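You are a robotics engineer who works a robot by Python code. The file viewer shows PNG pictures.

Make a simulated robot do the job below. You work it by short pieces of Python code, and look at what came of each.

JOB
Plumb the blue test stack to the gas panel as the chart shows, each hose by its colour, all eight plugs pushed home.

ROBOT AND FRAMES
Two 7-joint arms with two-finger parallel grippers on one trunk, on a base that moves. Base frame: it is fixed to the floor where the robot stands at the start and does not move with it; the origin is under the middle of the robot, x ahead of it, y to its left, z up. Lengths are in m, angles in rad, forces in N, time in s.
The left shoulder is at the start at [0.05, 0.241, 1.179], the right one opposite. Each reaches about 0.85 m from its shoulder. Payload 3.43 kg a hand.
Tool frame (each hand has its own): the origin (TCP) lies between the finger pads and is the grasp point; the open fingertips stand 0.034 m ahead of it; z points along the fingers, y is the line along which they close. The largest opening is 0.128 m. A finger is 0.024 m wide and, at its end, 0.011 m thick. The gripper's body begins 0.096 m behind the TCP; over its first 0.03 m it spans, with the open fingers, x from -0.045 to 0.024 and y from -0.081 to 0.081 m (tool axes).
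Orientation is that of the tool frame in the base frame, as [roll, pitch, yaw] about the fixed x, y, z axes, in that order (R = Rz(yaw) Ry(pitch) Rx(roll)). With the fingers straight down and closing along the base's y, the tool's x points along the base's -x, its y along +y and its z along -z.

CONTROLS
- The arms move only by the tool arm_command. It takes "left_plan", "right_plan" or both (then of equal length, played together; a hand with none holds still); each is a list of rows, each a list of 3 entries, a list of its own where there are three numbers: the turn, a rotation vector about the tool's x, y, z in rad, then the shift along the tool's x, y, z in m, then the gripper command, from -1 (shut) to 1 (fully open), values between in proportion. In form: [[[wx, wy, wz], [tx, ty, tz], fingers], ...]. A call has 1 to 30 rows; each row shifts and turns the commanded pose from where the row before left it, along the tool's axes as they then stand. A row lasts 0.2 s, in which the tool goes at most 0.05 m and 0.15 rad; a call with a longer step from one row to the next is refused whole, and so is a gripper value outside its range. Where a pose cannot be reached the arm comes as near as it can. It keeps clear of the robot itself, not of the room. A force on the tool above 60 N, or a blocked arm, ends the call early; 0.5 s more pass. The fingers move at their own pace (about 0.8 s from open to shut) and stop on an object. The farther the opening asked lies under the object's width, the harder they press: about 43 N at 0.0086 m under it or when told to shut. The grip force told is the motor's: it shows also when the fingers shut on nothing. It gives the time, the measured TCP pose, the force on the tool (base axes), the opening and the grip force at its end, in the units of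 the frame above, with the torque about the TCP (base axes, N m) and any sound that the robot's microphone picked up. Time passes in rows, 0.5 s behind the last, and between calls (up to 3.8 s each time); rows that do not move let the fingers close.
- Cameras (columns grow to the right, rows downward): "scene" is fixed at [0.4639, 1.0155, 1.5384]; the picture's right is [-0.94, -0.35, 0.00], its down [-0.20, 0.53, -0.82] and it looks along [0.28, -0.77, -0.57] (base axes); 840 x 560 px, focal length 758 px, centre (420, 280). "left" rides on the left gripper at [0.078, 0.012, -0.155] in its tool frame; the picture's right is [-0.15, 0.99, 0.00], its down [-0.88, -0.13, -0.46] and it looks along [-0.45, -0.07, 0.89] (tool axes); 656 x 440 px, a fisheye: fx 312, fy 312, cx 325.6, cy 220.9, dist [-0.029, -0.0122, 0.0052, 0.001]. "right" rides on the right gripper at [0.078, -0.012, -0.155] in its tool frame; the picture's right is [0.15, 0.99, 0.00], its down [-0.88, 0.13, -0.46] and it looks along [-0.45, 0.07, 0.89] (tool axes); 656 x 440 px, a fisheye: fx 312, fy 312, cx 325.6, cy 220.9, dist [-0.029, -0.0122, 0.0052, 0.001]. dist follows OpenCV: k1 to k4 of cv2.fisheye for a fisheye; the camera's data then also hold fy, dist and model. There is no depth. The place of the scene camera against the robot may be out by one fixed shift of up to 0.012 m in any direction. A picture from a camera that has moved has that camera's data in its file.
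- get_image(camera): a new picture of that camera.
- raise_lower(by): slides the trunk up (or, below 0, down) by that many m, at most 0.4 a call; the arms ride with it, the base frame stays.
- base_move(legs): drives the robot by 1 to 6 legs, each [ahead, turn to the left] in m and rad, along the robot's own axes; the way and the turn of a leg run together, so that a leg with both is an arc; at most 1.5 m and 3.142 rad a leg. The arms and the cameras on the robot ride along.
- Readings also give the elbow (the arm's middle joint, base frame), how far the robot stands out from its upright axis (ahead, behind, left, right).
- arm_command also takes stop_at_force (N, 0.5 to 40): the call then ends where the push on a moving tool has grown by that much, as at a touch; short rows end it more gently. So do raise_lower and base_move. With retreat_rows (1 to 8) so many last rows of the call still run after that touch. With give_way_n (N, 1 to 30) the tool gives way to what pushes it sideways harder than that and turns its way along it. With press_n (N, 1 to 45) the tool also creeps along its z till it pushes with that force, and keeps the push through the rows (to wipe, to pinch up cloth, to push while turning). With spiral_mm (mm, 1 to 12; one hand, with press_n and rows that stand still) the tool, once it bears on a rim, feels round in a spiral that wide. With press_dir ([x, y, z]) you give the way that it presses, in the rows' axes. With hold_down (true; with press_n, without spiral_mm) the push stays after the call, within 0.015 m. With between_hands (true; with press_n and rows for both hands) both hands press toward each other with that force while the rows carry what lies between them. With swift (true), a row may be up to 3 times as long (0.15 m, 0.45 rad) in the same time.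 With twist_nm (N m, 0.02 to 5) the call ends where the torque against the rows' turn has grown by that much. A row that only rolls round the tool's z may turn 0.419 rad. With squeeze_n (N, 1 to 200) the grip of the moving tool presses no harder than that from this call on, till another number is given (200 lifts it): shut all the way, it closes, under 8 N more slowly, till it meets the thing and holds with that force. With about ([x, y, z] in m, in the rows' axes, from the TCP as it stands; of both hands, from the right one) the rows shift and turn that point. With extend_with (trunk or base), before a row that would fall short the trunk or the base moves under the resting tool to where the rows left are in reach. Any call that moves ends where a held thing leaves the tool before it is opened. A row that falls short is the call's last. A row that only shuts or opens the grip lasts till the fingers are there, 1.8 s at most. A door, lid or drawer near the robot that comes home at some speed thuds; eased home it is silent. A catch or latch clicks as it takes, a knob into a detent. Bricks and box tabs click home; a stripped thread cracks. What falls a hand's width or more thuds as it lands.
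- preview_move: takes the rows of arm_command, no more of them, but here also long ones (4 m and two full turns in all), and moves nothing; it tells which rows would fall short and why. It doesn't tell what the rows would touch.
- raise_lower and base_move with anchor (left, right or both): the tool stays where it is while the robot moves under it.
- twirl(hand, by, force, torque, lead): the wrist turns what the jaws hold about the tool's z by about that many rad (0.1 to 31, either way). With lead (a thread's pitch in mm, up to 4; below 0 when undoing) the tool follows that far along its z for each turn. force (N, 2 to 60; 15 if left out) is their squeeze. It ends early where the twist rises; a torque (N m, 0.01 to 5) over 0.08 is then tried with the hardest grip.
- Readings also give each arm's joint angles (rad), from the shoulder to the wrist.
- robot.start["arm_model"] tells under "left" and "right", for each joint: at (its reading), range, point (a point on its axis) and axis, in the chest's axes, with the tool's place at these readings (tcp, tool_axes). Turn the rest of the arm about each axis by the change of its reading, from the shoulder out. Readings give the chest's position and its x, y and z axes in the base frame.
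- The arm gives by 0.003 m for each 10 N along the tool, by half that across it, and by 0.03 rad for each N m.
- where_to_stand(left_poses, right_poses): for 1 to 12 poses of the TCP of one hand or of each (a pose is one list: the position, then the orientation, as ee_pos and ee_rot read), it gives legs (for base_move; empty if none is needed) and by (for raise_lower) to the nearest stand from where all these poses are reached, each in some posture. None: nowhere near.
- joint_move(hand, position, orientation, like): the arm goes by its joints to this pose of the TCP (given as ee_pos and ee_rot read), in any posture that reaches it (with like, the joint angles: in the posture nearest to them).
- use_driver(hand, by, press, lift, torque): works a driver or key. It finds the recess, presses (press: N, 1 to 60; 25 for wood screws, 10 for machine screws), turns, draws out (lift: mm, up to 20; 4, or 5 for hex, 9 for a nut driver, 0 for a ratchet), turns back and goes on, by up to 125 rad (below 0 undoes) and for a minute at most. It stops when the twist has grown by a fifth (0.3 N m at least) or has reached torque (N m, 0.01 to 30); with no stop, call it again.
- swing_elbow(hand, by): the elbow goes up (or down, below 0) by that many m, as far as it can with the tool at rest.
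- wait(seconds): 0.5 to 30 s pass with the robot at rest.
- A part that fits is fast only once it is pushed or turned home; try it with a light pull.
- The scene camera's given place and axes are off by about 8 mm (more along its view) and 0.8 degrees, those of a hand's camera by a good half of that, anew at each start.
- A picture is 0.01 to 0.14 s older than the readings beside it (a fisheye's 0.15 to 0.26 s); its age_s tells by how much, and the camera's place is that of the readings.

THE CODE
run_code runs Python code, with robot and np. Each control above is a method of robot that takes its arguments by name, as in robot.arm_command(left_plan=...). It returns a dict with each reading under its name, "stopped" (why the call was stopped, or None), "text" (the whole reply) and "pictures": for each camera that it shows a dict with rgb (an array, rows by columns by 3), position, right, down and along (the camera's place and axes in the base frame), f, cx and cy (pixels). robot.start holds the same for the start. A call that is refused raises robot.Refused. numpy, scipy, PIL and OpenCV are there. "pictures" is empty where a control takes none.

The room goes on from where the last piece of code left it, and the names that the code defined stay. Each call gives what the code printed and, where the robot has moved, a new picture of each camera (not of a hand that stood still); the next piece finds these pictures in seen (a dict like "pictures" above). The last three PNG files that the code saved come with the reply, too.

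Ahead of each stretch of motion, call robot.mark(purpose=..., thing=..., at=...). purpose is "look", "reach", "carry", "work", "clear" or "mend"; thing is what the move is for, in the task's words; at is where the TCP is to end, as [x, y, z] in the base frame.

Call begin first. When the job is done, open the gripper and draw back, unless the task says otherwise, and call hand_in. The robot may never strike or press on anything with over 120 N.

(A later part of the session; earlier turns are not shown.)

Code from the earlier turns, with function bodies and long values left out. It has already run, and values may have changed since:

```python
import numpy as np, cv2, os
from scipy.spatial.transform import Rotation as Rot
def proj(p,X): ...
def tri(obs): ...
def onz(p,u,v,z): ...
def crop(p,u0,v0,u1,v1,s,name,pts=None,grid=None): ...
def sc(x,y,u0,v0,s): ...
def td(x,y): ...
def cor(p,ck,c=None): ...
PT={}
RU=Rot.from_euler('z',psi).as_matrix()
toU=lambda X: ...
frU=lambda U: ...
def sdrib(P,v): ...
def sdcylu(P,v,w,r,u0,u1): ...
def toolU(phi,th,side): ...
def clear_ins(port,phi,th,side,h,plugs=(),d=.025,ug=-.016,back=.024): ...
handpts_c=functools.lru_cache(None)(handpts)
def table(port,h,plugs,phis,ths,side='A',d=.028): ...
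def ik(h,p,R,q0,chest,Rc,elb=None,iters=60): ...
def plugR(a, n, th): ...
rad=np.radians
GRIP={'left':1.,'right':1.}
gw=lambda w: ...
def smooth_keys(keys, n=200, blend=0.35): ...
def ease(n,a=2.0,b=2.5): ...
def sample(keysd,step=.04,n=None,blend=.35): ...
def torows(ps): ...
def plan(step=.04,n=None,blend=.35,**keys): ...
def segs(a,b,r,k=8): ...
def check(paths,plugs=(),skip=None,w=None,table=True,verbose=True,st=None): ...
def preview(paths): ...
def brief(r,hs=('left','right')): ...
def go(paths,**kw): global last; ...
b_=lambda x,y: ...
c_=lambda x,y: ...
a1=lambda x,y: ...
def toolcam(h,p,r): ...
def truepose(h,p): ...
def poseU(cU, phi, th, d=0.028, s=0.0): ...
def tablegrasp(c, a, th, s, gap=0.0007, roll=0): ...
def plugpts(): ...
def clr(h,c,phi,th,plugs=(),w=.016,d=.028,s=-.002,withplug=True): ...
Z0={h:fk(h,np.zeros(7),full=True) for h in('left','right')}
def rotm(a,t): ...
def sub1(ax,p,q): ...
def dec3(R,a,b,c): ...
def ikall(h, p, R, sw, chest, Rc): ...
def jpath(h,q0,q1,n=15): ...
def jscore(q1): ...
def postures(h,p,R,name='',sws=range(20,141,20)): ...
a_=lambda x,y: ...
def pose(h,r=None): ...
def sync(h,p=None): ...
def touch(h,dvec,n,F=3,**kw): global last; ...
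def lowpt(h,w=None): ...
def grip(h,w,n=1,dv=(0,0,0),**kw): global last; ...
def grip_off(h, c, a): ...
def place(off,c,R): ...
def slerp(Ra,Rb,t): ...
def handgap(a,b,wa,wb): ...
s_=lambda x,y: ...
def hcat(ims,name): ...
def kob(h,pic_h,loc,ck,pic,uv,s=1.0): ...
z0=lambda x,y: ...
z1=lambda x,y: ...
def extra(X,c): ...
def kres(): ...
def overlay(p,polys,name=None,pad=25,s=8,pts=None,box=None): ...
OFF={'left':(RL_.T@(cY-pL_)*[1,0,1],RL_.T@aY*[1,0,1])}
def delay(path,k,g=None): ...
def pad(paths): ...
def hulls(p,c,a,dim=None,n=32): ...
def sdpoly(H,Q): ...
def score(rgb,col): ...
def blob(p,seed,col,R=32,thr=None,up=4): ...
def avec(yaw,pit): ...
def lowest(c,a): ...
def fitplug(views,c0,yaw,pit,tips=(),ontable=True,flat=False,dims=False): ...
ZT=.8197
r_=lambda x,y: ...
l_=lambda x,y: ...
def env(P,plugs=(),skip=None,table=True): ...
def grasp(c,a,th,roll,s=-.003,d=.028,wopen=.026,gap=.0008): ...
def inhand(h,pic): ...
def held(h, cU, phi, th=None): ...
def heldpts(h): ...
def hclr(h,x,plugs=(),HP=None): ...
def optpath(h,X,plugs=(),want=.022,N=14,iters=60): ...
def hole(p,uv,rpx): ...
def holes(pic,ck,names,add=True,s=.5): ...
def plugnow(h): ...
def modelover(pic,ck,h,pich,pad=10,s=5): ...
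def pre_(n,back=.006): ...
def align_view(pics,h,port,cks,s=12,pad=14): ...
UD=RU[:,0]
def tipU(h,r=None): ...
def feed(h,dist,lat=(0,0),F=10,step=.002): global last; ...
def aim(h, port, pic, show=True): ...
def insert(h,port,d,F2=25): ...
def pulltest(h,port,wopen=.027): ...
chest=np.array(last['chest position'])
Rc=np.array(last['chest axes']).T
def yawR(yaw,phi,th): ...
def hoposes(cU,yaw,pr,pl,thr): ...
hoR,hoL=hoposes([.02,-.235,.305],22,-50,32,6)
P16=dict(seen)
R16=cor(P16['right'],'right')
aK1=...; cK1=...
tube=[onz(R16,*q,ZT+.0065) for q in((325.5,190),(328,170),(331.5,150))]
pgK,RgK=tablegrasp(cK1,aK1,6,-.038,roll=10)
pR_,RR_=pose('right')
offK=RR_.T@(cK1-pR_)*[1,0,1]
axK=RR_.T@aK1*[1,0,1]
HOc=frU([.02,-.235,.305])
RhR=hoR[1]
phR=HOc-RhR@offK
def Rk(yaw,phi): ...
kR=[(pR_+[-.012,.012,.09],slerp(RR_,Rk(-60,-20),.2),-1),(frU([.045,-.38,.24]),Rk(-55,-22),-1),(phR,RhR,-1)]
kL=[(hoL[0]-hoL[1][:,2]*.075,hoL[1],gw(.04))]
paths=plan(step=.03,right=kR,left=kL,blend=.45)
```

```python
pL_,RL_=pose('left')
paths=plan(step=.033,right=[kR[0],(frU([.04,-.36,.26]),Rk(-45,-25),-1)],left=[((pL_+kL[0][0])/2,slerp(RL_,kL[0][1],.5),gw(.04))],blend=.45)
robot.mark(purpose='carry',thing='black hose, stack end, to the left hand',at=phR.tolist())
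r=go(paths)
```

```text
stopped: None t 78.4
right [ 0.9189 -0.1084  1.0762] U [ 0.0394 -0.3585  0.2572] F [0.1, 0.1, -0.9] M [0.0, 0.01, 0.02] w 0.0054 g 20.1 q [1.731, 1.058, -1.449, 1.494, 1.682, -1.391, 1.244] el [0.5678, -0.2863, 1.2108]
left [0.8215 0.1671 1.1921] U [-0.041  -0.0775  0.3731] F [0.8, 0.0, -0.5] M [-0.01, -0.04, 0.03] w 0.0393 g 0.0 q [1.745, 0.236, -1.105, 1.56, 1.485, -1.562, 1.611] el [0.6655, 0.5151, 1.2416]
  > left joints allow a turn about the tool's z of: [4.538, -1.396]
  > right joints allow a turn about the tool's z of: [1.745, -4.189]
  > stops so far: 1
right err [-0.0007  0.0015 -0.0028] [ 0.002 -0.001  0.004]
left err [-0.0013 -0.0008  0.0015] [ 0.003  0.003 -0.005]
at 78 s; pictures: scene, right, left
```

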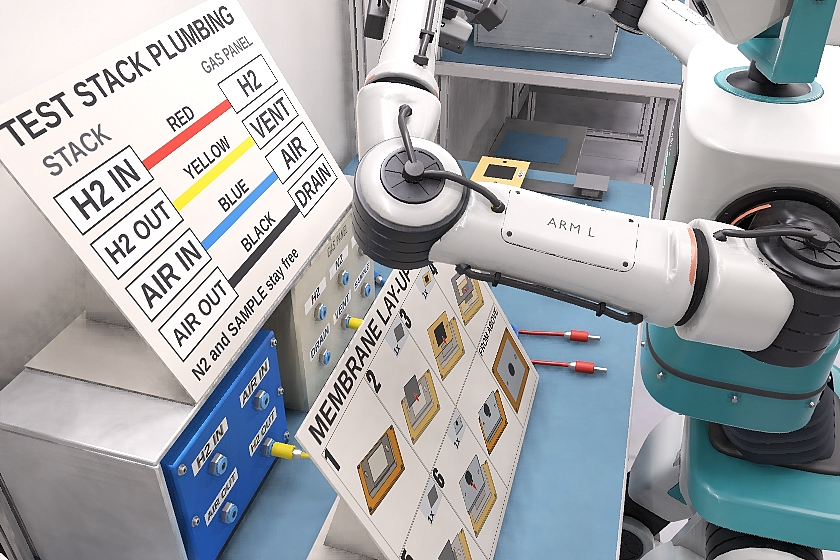

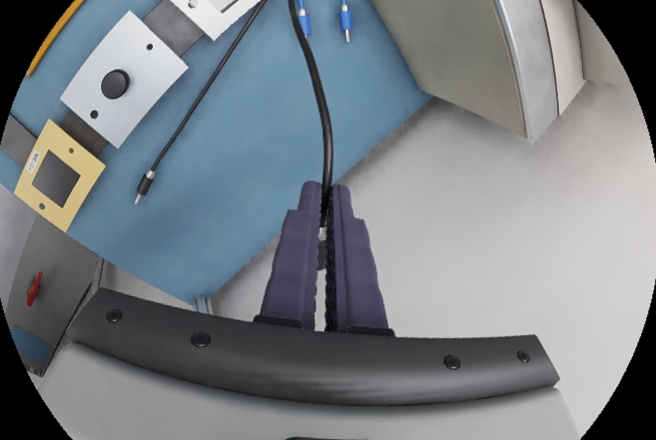

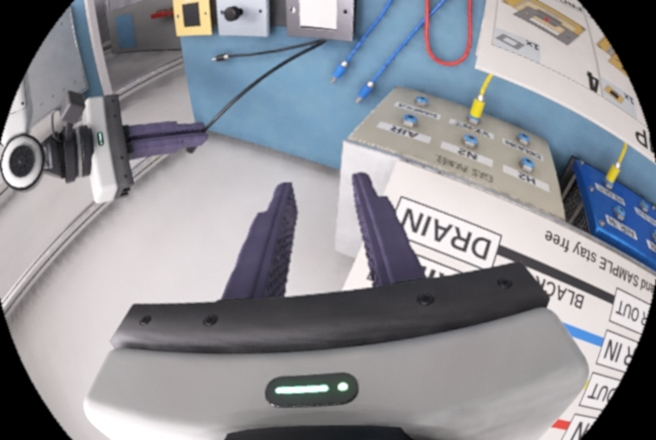

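```python
P18=dict(seen);sync('right',P18['right']);sync('left',P18['left']);R18=cor(P18['right'],'right');L18=cor(P18['left'],'left')
hcat([crop(R18,120,0,350,215,4,'/tmp/t.bmp'),crop(L18,195,10,365,140,4.5,'/tmp/t.bmp')],'a.png')
def curve3(p1,c1,p2,c2):
    c2=np.array(c2,float);t=np.r_[0,np.cumsum(np.linalg.norm(np.diff(c2,axis=0),axis=1))];tt=np.linspace(0,t[-1],150);C2=np.stack([np.interp(tt,t,c2[:,0]),np.interp(tt,t,c2[:,1])],1)
    for q in c1:
        o=[tri([(p1,*q),(p2,*x)]) for x in C2];X,e=min(o,key=lambda a:a[1].max());print(q,X,'U',toU(X),'%.4f'%e.max())
curve3(R18,[(145,182),(170,140),(200,92),(230,47),(262,3)],L18,[(212,59),(230,56),(270,52),(300,46),(322,41)])
curve3(R18,[(328,170),(326,120),(312,70),(294,20)],L18,[(205,130),(240,96),(280,66),(322,42)])
```

```text
(145, 182) [ 0.8858 -0.2361  0.8817] U [-0.0014 -0.4839  0.0627] 0.0001
(170, 140) [ 0.8744 -0.1833  0.877 ] U [-0.0096 -0.4306  0.058 ] 0.0000
(200, 92) [ 0.8508 -0.1223  0.9246] U [-0.0294 -0.3682  0.1056] 0.0000
(230, 47) [ 0.8311 -0.0819  0.9734] U [-0.0466 -0.3267  0.1544] 0.0000
(262, 3) [ 0.8157 -0.0553  1.016 ] U [-0.0603 -0.2992  0.197 ] 0.0000
(328, 170) [ 0.9185 -0.0861  1.0427] U [ 0.0404 -0.3361  0.2237] 0.0003
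(326, 120) [ 0.8977 -0.0672  1.0281] U [ 0.0208 -0.316   0.2091] 0.0000
(312, 70) [ 0.8753 -0.0501  0.9989] U [-0.0006 -0.2976  0.1799] 0.0002
(294, 20) [ 0.8468 -0.026   0.9475] U [-0.0276 -0.2718  0.1285] 0.0000
at 78 s; pictures: a.png
```

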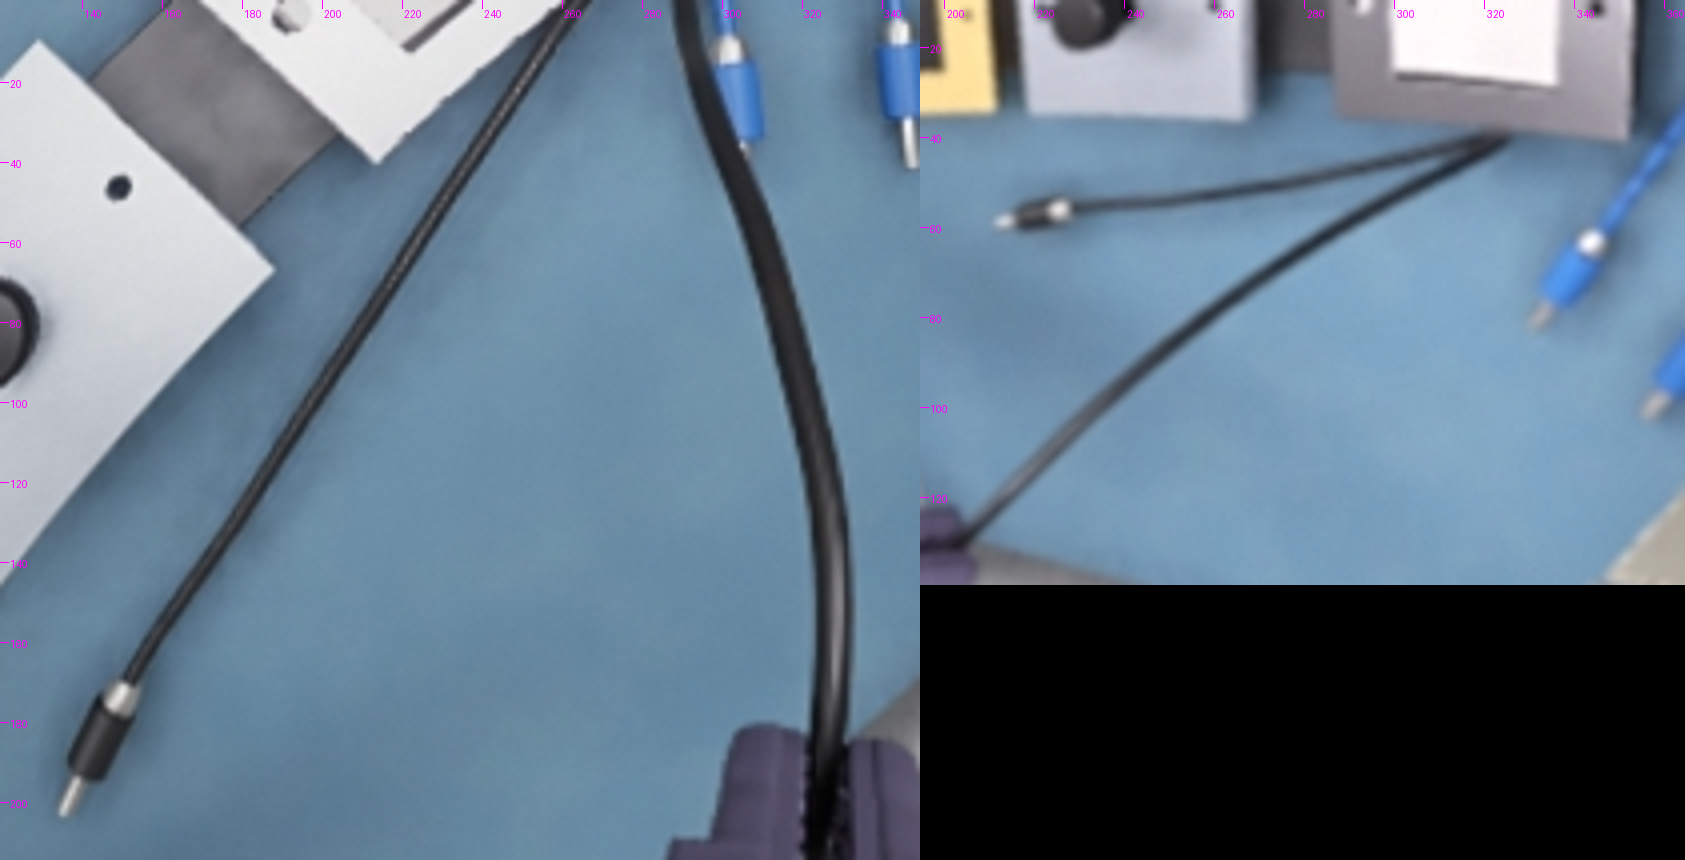

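```python
HOU=[.025,-.22,.335];hoR,hoL=hoposes(HOU,12,-52,31,6);RhR=hoR[1];phR=frU(HOU)-RhR@offK
pR_,RR_=pose('right')
paths=plan(step=.032,right=[(pR_+.62*(phR-pR_),slerp(RR_,RhR,.42),-1),(phR,RhR,-1)],left=[(hoL[0]-hoL[1][:,2]*.07,hoL[1],gw(.038))],blend=.5);check(paths,w=.006,verbose=False);preview(paths)
print([round(handgap(a,b,.04,.006),3) for a,b in zip(paths['left'],paths['right'])][::2])
preview({'left':paths['left']+[(*hoL,gw(.03))],'right':paths['right']+[paths['right'][-1]]})
```

```text
right min body 0.189 fing 0.141 arm 0.201 ikerr 0.0000 end q [ 1.64  0.87 -1.2   1.12  2.33 -1.7   0.32] elbow [ 0.6164 -0.2487  1.2027]
left min body 0.094 fing 0.087 arm 0.077 ikerr 0.0000 end q [ 1.89 -0.12 -1.13  1.06  1.45 -1.52  1.52] elbow [0.6585 0.4055 1.2849]
14 rows: every row is in reach
[np.float64(0.204), np.float64(0.181), np.float64(0.15), np.float64(0.123), np.float64(0.092), np.float64(0.067), np.float64(0.045), np.float64(0.034)]
15 rows: every row is in reach
at 78 s; pictures: scene
```

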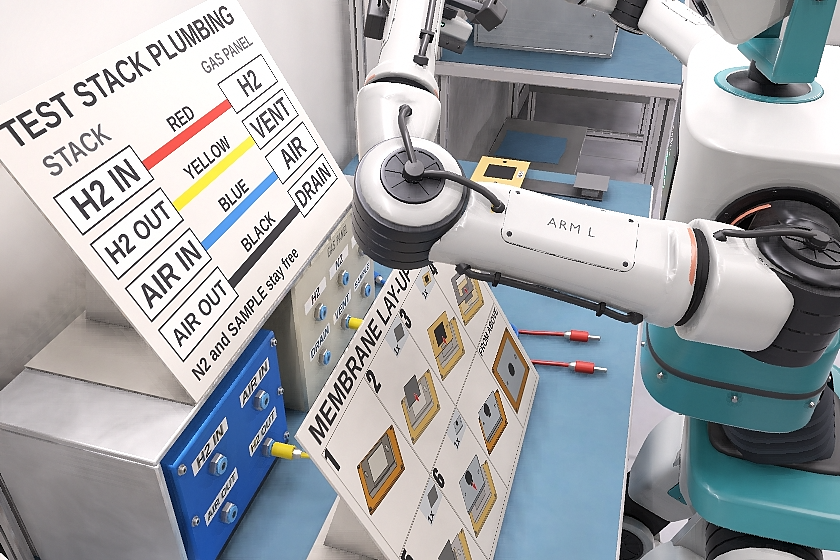

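```python
robot.mark(purpose='carry',thing='black hose, stack end, to the left hand',at=phR.tolist())
r=go(paths)
P19=dict(seen)
```

```text
stopped: None t 81.7
right [ 0.8633 -0.005   1.1734] U [-0.0098 -0.2519  0.3544] F [-0.7, 0.8, -0.4] M [-0.01, -0.04, 0.0] w 0.0054 g 20.2 q [1.637, 0.857, -1.18, 1.122, 2.311, -1.714, 0.326] el [0.6181, -0.2499, 1.2018]
left [0.855  0.0687 1.2364] U [-0.0136 -0.1778  0.4174] F [-0.2, -0.2, 0.3] M [0.01, 0.01, 0.01] w 0.0381 g 0.0 q [1.888, -0.119, -1.11, 1.063, 1.433, -1.527, 1.524] el [0.6602, 0.4056, 1.282]
  > left joints allow a turn about the tool's z of: [4.538, -1.396]
  > right joints allow a turn about the tool's z of: [2.793, -3.491]
  > stops so far: 1
right err [0.0006 0.0002 0.0007] [-0.008 -0.008  0.004]
left err [-0.0007  0.0004  0.0013] [-0.002 -0.003  0.004]
at 82 s; pictures: scene, right, left
```

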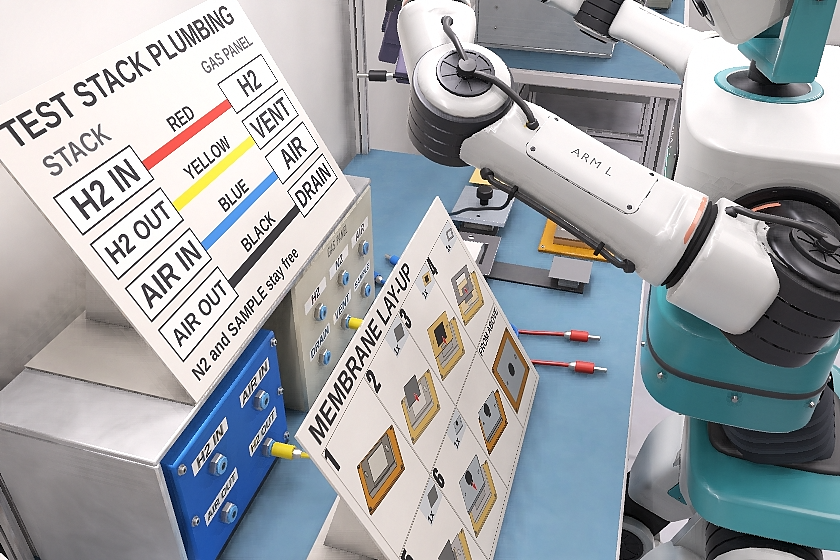

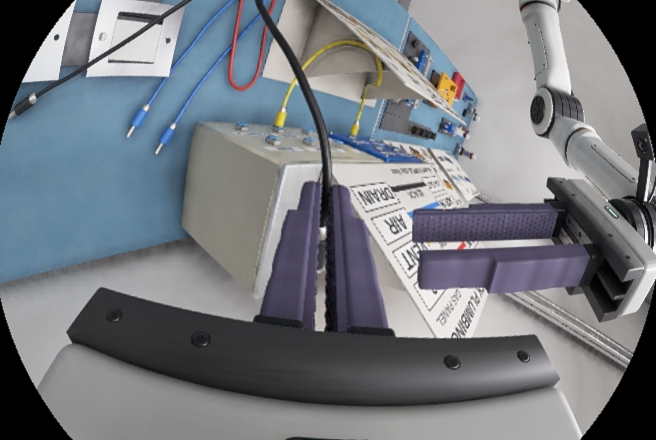

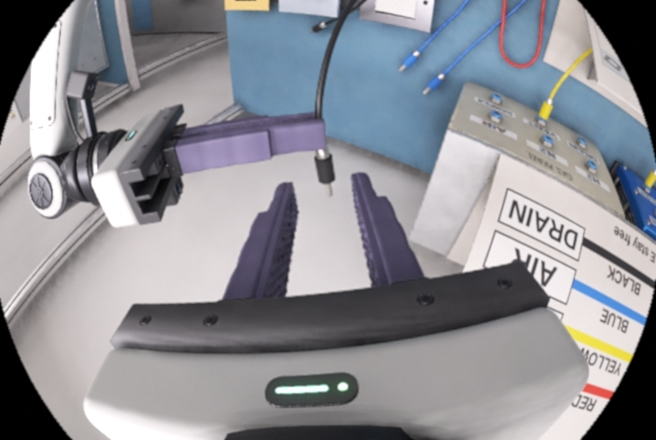

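```python
sync('right',P19['right']);sync('left',P19['left']);R19,L19,S19=cor(P19['right'],'right'),cor(P19['left'],'left'),cor(P19['scene'],'scene')
pR_,RR_=pose('right');c0=pR_+RR_@offK;a0=RR_@axK;print(c0,a0)
cH,aH,_=fitplug([(L19,blob(L19,(324.5,171),'black',R=18)),(S19,blob(S19,(377,76),'black',R=16))],c0,np.arctan2(a0[1],a0[0]),-.05,tips=[(L19,(329.3,196),None,1.)],ontable=False)
print(RR_.T@(cH-pR_),RR_.T@aH)
hcat([overlay(L19,hulls(L19,cH,aH),pad=12,s=10),overlay(S19,hulls(S19,cH,aH),pad=12,s=12)],'a.png')
hcat([crop(R19,0,0,200,140,4.5,'/tmp/t.bmp'),crop(L19,280,0,440,60,5,'/tmp/t.bmp')],'b.png')
```

```text
[ 0.9589 -0.1259  1.0499] [ 0.7505 -0.6609 -0.0033]
code46:38: RuntimeWarning: invalid value encountered in sqrt
  sd=np.sqrt(np.diag(np.linalg.inv(s.jac.T@s.jac)))
c [1.1038 0.0704 0.939 ] U [ 0.2349 -0.1913  0.12  ] yaw 384.2 pitch -138.5 dims [0.0125 0.0078 0.03  ] cost 0.0 sd [          nan   390367.7239           nan        0.     37058437.8277]
[0.0036 0.1729 0.2352] [ 0.3381 -0.8993  0.2774]
box 310 183 10
box 229 174 12
at 82 s; pictures: a.png, b.png
```

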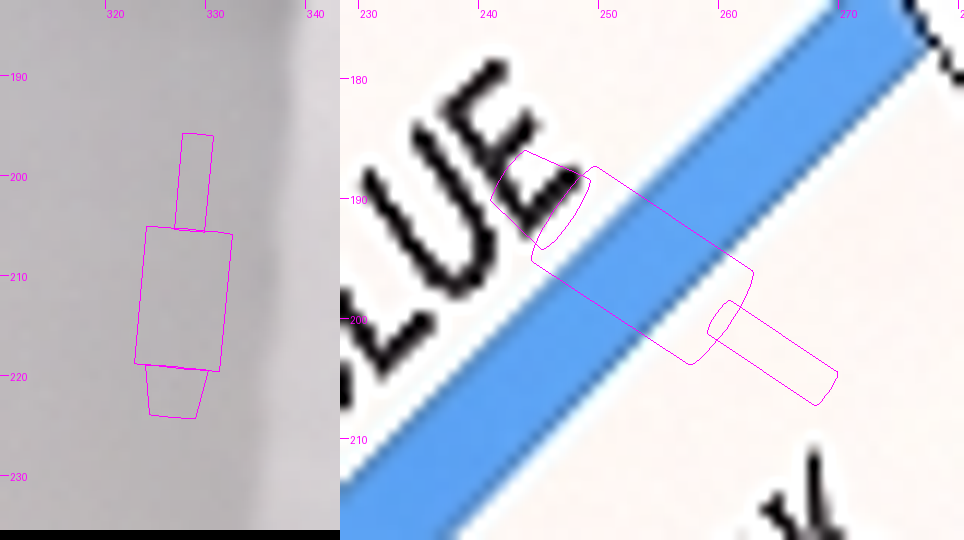

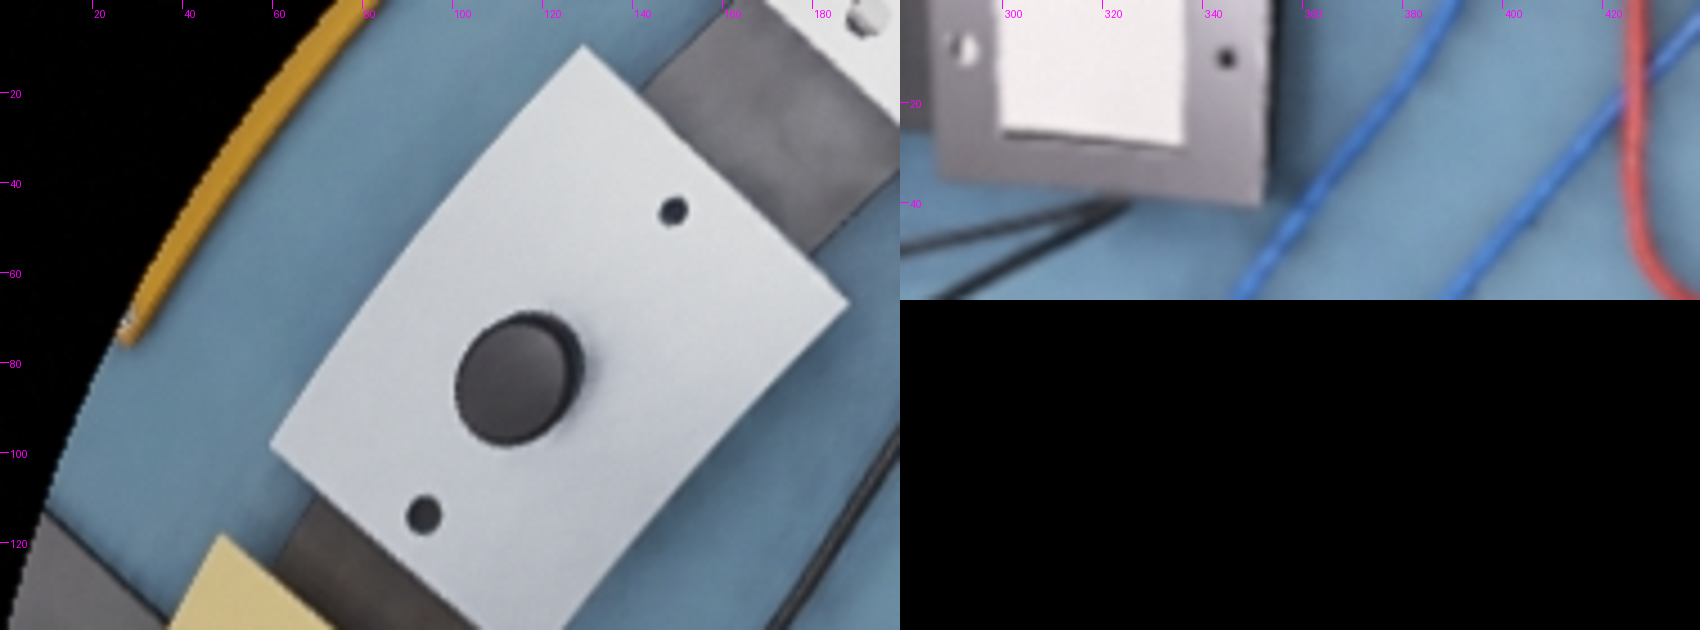

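```python
def snap(*cks):
    P={c:robot.get_image(camera=c)['pictures'][c] for c in cks}
    for h in cks:
        if h!='scene': sync(h,P[h])
    return P
P19=snap('scene','left','right');R19,L19,S19=cor(P19['right'],'right'),cor(P19['left'],'left'),cor(P19['scene'],'scene')
pR_,RR_=pose('right');c0=pR_+RR_@offK;a0=RR_@axK;print(c0,a0)
cH,aH,_=fitplug([(L19,blob(L19,(324.5,171),'black',R=18)),(S19,blob(S19,(377,76),'black',R=16))],c0,np.arctan2(a0[1],a0[0]),-.05,tips=[(L19,(329.3,196),None,1.)],ontable=False)
print(RR_.T@(cH-pR_),RR_.T@aH)
hcat([overlay(L19,hulls(L19,cH,aH),pad=12,s=10),overlay(S19,hulls(S19,cH,aH),pad=12,s=12)],'a.png')
hcat([crop(R19,0,0,200,140,4.5,'/tmp/t.bmp'),crop(L19,280,0,440,60,5,'/tmp/t.bmp')],'b.png')
```

```text
[0.8987 0.0279 1.1549] [0.9633 0.2685 0.0018]
c [0.8963 0.0284 1.1522] U [ 0.0252 -0.2205  0.3332] yaw 19.7 pitch 4.0 dims [0.0125 0.0078 0.03  ] cost 8.6 sd [0.0004 0.0003 0.0003 0.0352 0.0397]
[-0.0355 -0.0014  0.0369] [-0.9883  0.0986  0.1165]
box 300 129 10
box 344 57 12
at 82 s; pictures: a.png, b.png
```

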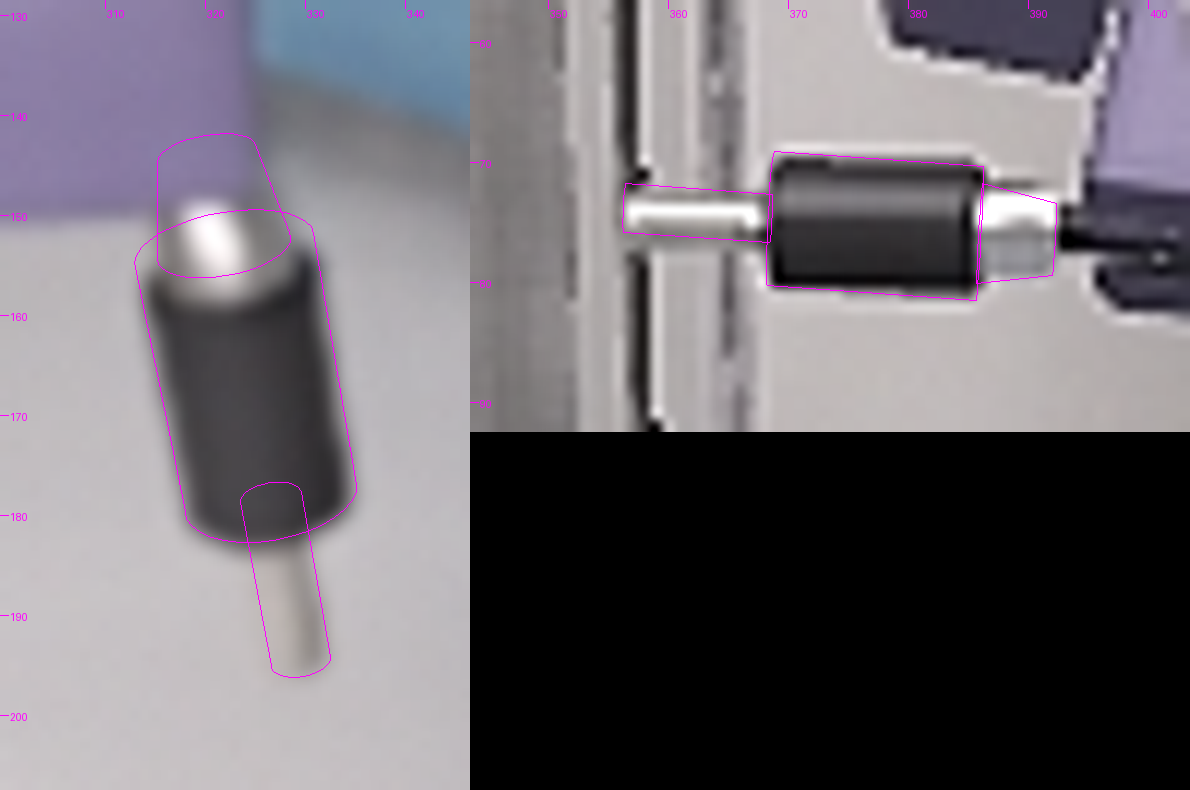

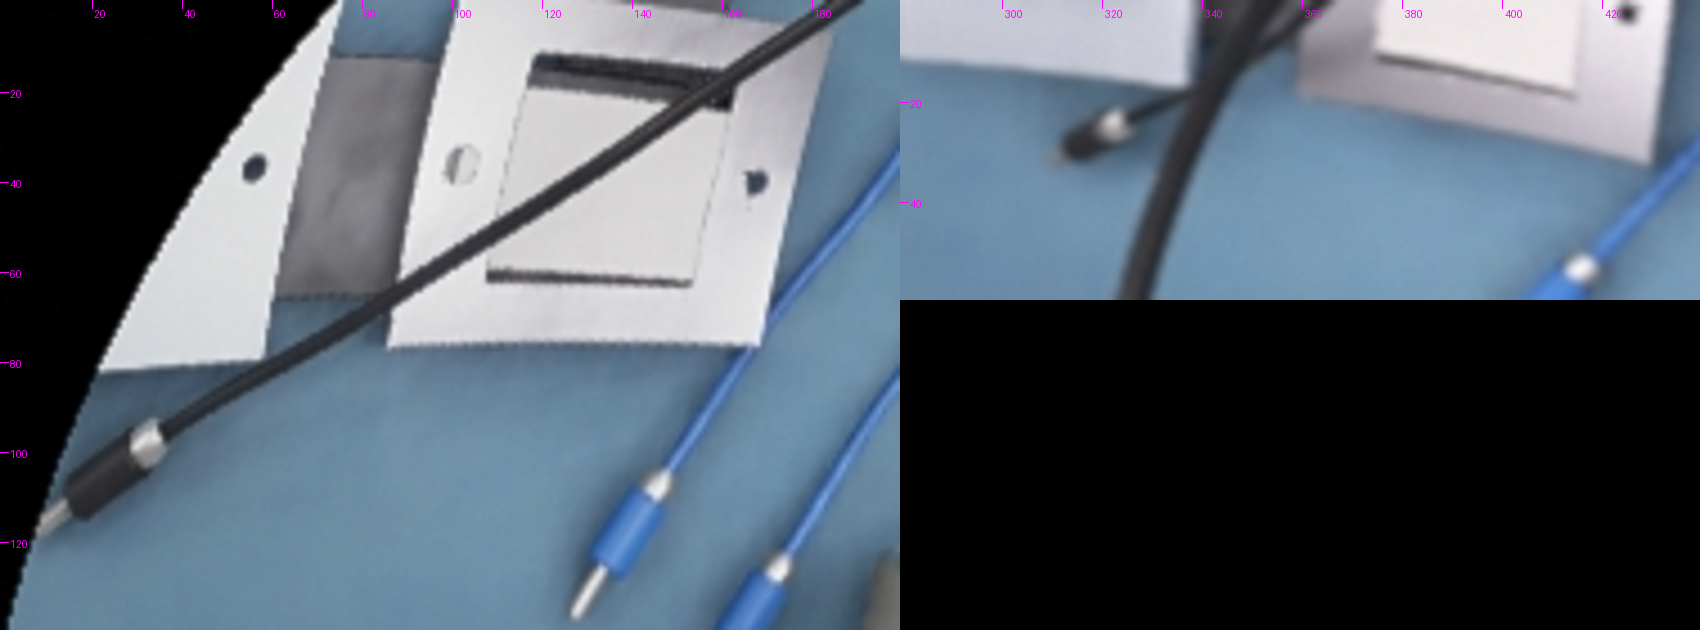

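```python
s_=lambda x,y:sc(x-470,y,344,57,12)
cH,aH,_=fitplug([(L19,blob(L19,(324.5,171),'black',R=18)),(S19,blob(S19,(377,76),'black',R=16))],c0,np.arctan2(a0[1],a0[0]),-.02,tips=[(L19,(329.2,195.6),None,.5),(S19,s_(625,219),None,.3),(S19,s_(1056,238),-.0215,.3),(L19,(321.2,152.5),-.016,.7)],ontable=False)
aH=(aH+a0+[0,0,-.02]);aH/=np.linalg.norm(aH);print(RR_.T@(cH-pR_),RR_.T@aH)
nL=RU@rotm([0,0,1],rad(12))@np.array([0,np.sin(rad(31)),np.cos(rad(31))])
RgL=plugR(aH,nL,rad(16));pgL=cH+aH*(-.003)-RgL[:,2]*.027
print(handgap((pgL,RgL),(pR_,RR_),.03,.006))
paths=plan(step=.022,left=[(pgL,RgL,gw(.030))])
robot.mark(purpose='reach',thing='black plug for the stack',at=pgL.tolist())
r=go(paths)
P20=snap('scene','left');pL_,RL_=pose('left');print(RL_.T@(cH-pL_),RL_.T@aH);L20=cor(P20['left'],'left');S20=cor(P20['scene'],'scene')
hcat([overlay(L20,hulls(L20,cH,aH),pad=25,s=7),overlay(S20,hulls(S20,cH,aH),pad=20,s=9)],'a.png')
```

```text
c [0.8964 0.0284 1.1522] U [ 0.0253 -0.2205  0.3332] yaw 18.4 pitch 2.3 dims [0.0125 0.0078 0.03  ] cost 14.1 sd [0.0003 0.0002 0.0003 0.0229 0.0228]
[-0.0356 -0.0015  0.037 ] [-0.9929  0.0227  0.1168]
0.003078272367876947
stopped: None t 83.4
left [0.882  0.0369 1.1744] U [ 0.0114 -0.2112  0.3554] F [-0.8, -0.9, -0.3] M [0.0, 0.02, -0.02] w 0.0302 g 0.1 q [1.792, -0.192, -1.21, 1.009, 1.347, -1.395, 1.534] el [0.6628, 0.3856, 1.2571]
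  > left joints allow a turn about the tool's z of: [4.538, -1.396]
  > stops so far: 1
left err [-0.0003 -0.0012  0.0001] [-0.004  0.001 -0.01 ]
[-0.004   0.0006  0.0283] [-0.9632  0.0043  0.2688]
box 285 145 7
box 336 49 9
at 83 s; pictures: scene, left, a.png
```

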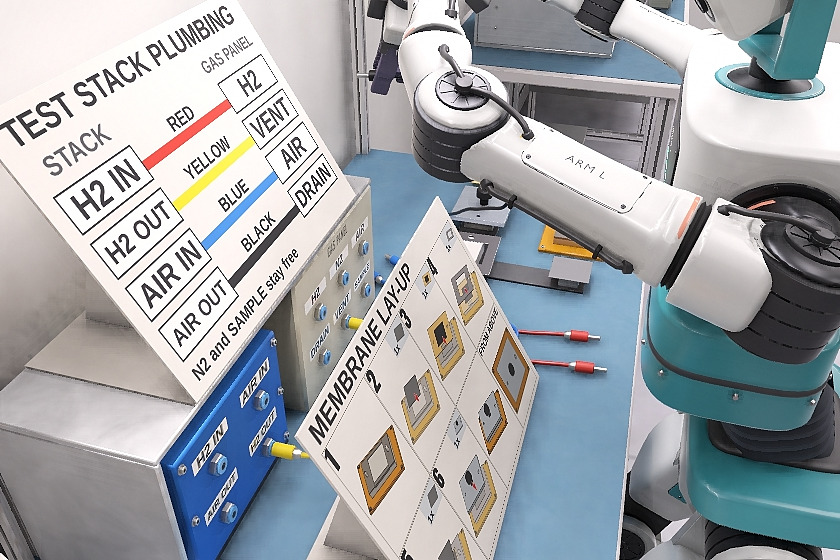

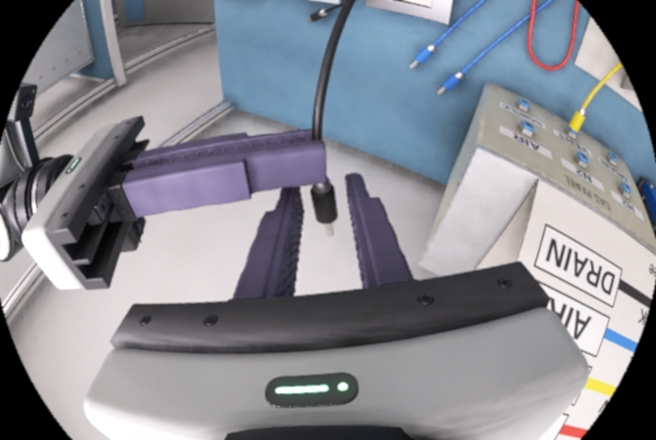

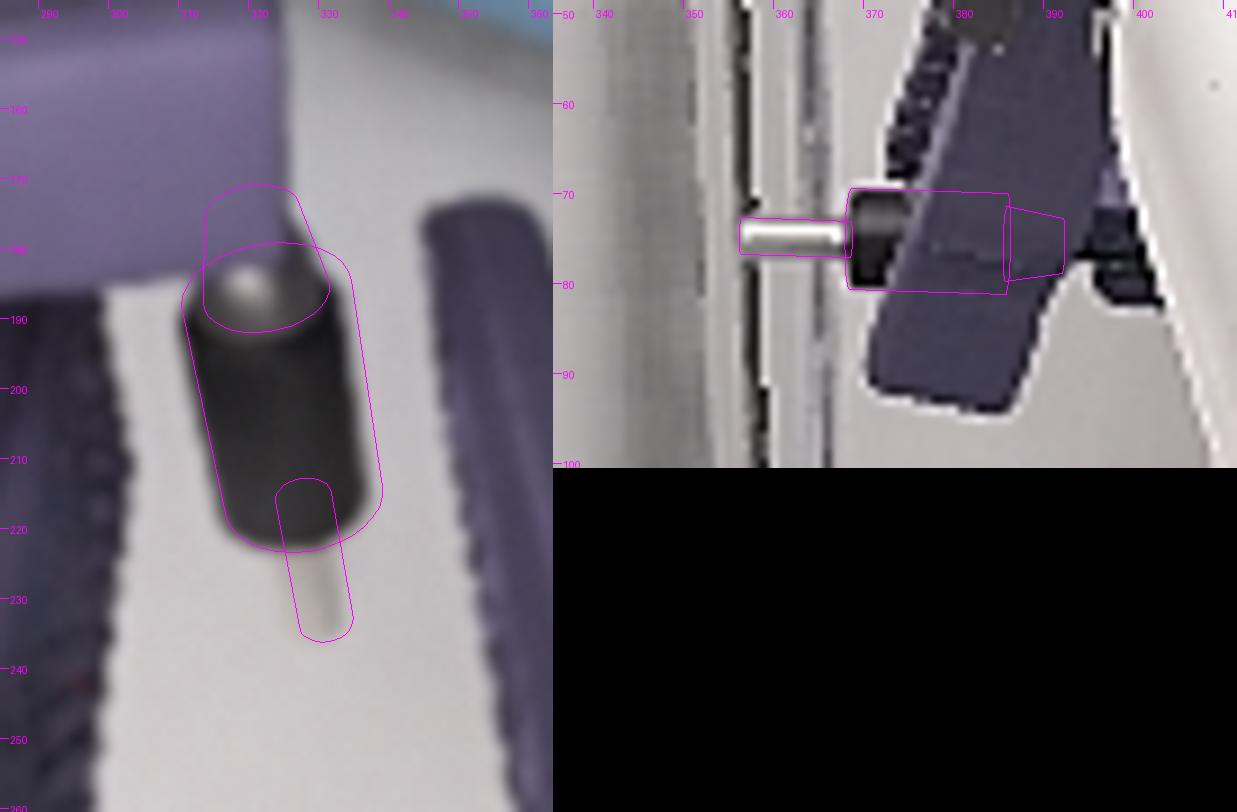

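```python
r=grip('left',0,dv=RL_[:,2]*.0006)
P21=snap('left','right','scene');pL_,RL_=pose('left')
OFF['left']=(np.array([-.0038,0,.0277]),np.array([-.962,0,.273]))
TL=inhand('left',P21['left']);L21,R21=cor(P21['left'],'left'),cor(P21['right'],'right')
b_=lambda x,y:sc(x,y,0,0,4.5);l_=lambda x,y:sc(x-900,y,280,0,5)
c0,e=tri([(R19,*b_(103,481)),(L19,*l_(1083,143))]);f0,e2=tri([(R19,*b_(147,442)),(L19,*l_(1115,126))]);print(c0,e,f0,e2)
cK2,aK2,_=fitplug([(R19,blob(R19,b_(103,481),'black',R=14))],c0,-1.1,-.5,tips=[(R19,b_(147,442),-.018,.7),(L19,l_(1083,143),0,.7),(L19,l_(1115,126),-.018,.7),(L19,l_(1052,163),None,1.5),(R19,b_(230,392),-.05,4.)])
curve3(R19,[b_(230,392),b_(330,335),b_(450,262)],L19,[l_(1130,113),l_(1190,92),l_(1260,55),l_(1330,5)])
hcat([overlay(TL,hulls(TL,*OFF['left']),pad=14,s=8),overlay(R19,hulls(R19,cK2,aK2),pad=14,s=9),overlay(L19,hulls(L19,cK2,aK2),pad=10,s=12)],'a.png')
```

```text
stopped: None t 84.3
left [0.8825 0.0372 1.174 ] U [ 0.012  -0.2109  0.355 ] F [0.3, 0.5, 0.9] M [0.02, -0.01, -0.02] w 0.0144 g 43.0 q [1.792, -0.19, -1.213, 1.016, 1.34, -1.393, 1.546] el [0.6628, 0.3856, 1.2571]
  > left joints allow a turn about the tool's z of: [4.538, -1.396]
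  > stops so far: 1
[ 0.8649 -0.1636  0.8406] [0.0005 0.0005] [ 0.855  -0.151   0.8415] [0.0007 0.0007]
c [ 0.8631 -0.1626  0.8369] U [-0.0196 -0.4092  0.0179] yaw -54.4 pitch -29.5 dims [0.0125 0.0078 0.03  ] cost 8.1 sd [0.0004 0.0005 0.0014 0.0326 0.0558]
(50.611111111111114, 86.61111111111111) [ 0.8399 -0.1279  0.8563] U [-0.0406 -0.3732  0.0373] 0.0000
(72.83333333333333, 73.94444444444444) [ 0.8239 -0.1025  0.8703] U [-0.055  -0.3468  0.0513] 0.0000
(99.5, 57.72222222222222) [ 0.8033 -0.0758  0.8866] U [-0.074  -0.3189  0.0676] 0.0000
box 295 157 8
box 0 79 9
box 299 11 12
at 84 s; pictures: scene, left, a.png
```

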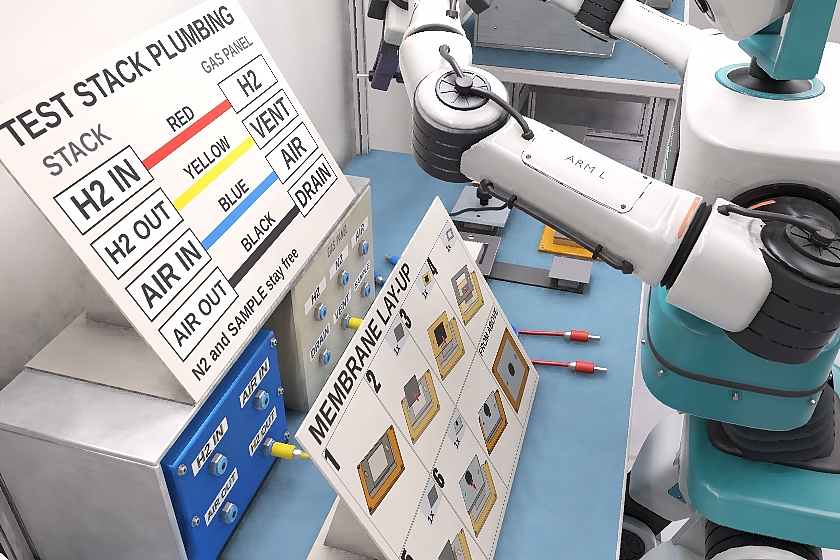

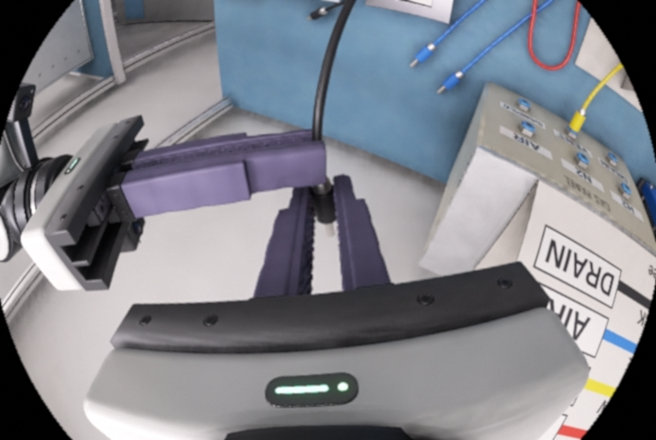

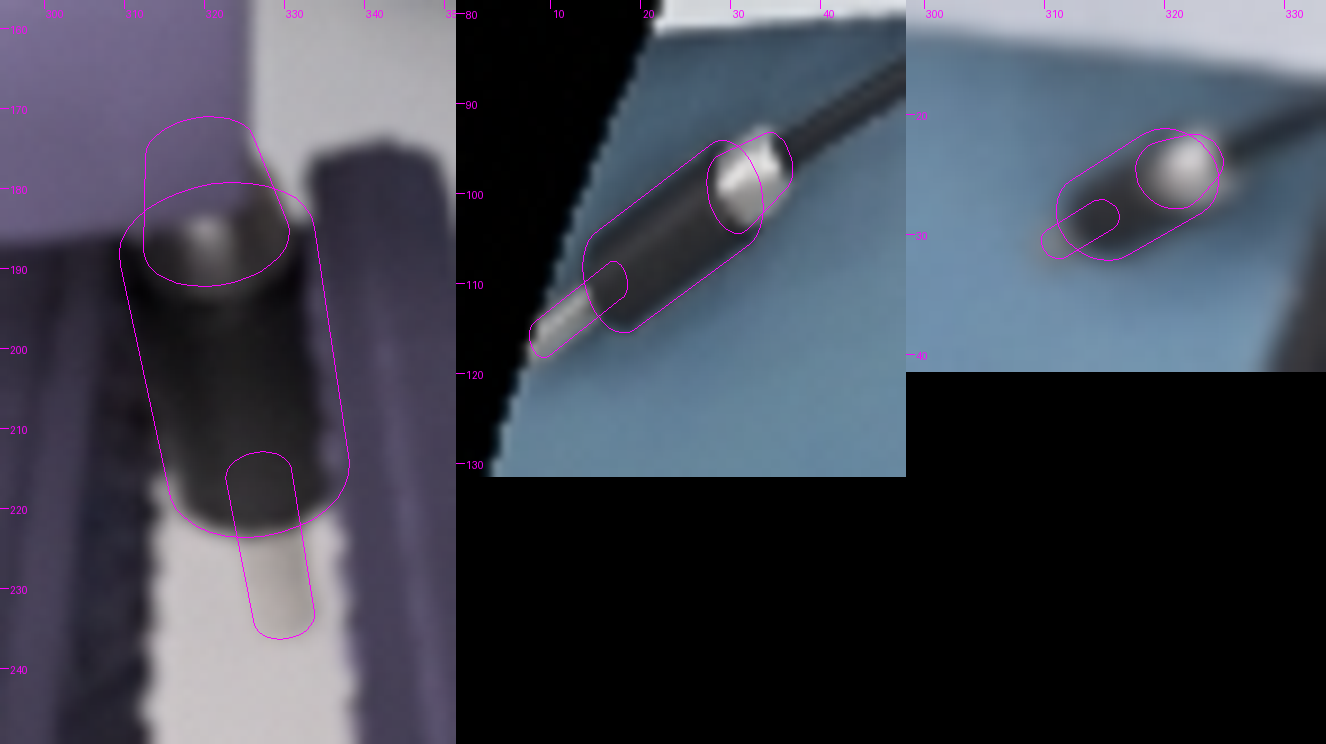

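```python
print('plate corner',toU(onz(R19,*b_(264,358),.85)),'gasket',toU(onz(R19,*b_(388,347),.85)),toU(onz(R19,*b_(758,345),.85)))
for roll in(0,-6,6):
    p,R=grasp(cK2,aK2,15,roll,s=-.003,d=.028,wopen=.025);f,b=handpts_c('right',.025);D=env(toU(f@R.T+p),table=False);k=min(D,key=lambda k:D[k].min())
    print(roll,(R[:,2]@RU).round(2),'off',R.T@(cK2-p),k,D[k].min(),np.linalg.norm(p-R[:,2]*.236-(chest+Rc@Z0['right'][2][1])))
pR_,RR_=pose('right')
pgR,RgR=grasp(cK2,aK2,15,-3,s=-.003,d=.028,wopen=.025)
GRIP['right']=gw(.017)
pr_=plan(step=.035,right=[(pR_-RR_[:,2]*.05,RR_,gw(.022)),(frU([-.01,-.38,.24]),slerp(RR_,RgR,.6),gw(.03)),(pgR-RgR[:,2]*.09,RgR,gw(.03)),(pgR-RgR[:,2]*.035,RgR,gw(.028))])['right']
paths={'right':delay(pr_,2)};check(paths,verbose=False);preview(paths)
print([round(handgap(pose('left'),b,.015,.02),3) for b in paths['right']])
```

```text
plate corner [-0.0485 -0.364   0.031 ] gasket [-0.0506 -0.3265  0.031 ] [-0.0556 -0.2086  0.031 ]
0 [-0.13  0.21 -0.97] off [-0.0029  0.      0.0288] rack 0.002181772387219859 0.545120375834442
-6 [-0.22  0.16 -0.96] off [-0.0029 -0.      0.0288] rack 0.002158346726161643 0.5602815556104347
6 [-0.05  0.26 -0.96] off [-0.0029 -0.      0.0288] rack 0.002392574886904572 0.5301219511437224
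right min body 0.113 fing 0.018 arm 0.167 ikerr 0.0000 end q [ 1.48  0.85 -1.61  0.98  1.79 -1.61  1.1 ] elbow [ 0.6206 -0.2459  1.1634]
21 rows: every row is in reach
[np.float64(0.004), np.float64(0.004), np.float64(0.004), np.float64(0.001), np.float64(0.014), np.float64(0.027), np.float64(0.032), np.float64(0.041), np.float64(0.059), np.float64(0.079), np.float64(0.095), np.float64(0.11), np.float64(0.11), np.float64(0.109), np.float64(0.113), np.float64(0.122), np.float64(0.137), np.float64(0.147), np.float64(0.138), np.float64(0.137), np.float64(0.141), np.float64(0.143)]
at 84 s; pictures: scene
```

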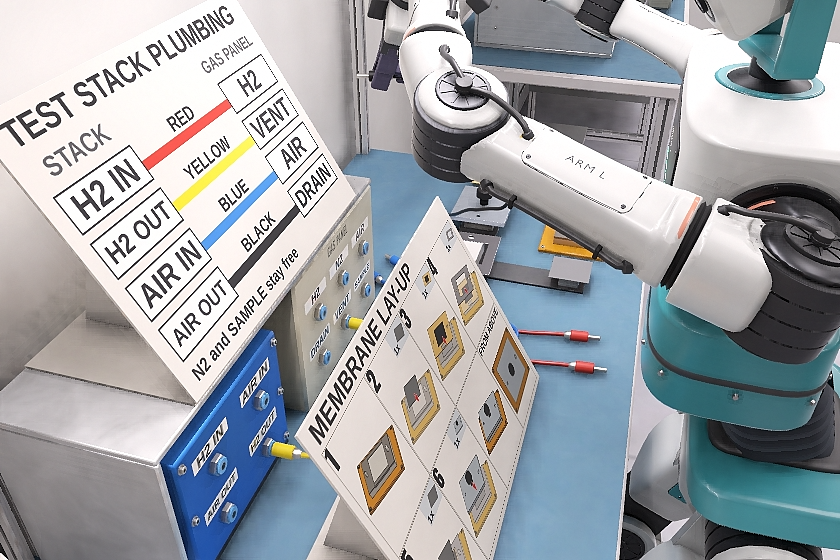

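```python
GRIP['right']=gw(.013)
pr_=plan(step=.035,right=[(pR_-RR_[:,2]*.05-UD*.004,RR_,gw(.014)),(frU([-.01,-.38,.24]),slerp(RR_,RgR,.6),gw(.028)),(pgR-RgR[:,2]*.09,RgR,gw(.028)),(pgR-RgR[:,2]*.03,RgR,gw(.026))])['right']
paths={'right':delay(pr_,2)}
robot.mark(purpose='reach',thing='black plug for the gas panel',at=pgR.tolist())
r=go(paths)
P22=snap('right','left');R22=cor(P22['right'],'right');L22=cor(P22['left'],'left')
pR_,RR_=pose('right');tips=np.array([pR_+RR_@[x,y,.034] for x in(.012,-.012) for y in(.013,-.013)])
hcat([overlay(R22,hulls(R22,cK2,aK2),pad=60,s=6,pts=proj(R22,tips)),crop(L22,270,0,350,60,8,'/tmp/t.bmp',proj(L22,[cK2,cK2+aK2*.03]))],'a.png')
```

```text
stopped: None t 89.7
right [ 0.8683 -0.1683  0.8916] U [-0.0147 -0.4152  0.0726] F [0.2, -0.1, 0.1] M [0.01, -0.02, 0.0] w 0.0265 g 0.0 q [1.44, 0.866, -1.566, 1.016, 1.759, -1.599, 1.114] el [0.6164, -0.249, 1.1601]
  > right joints allow a turn about the tool's z of: [1.92, -4.014]
  > stops so far: 1
right err [-0.0041  0.0022 -0.0029] [ 0.003 -0.001  0.004]
box 241 106 6
at 90 s; pictures: scene, right, a.png
```

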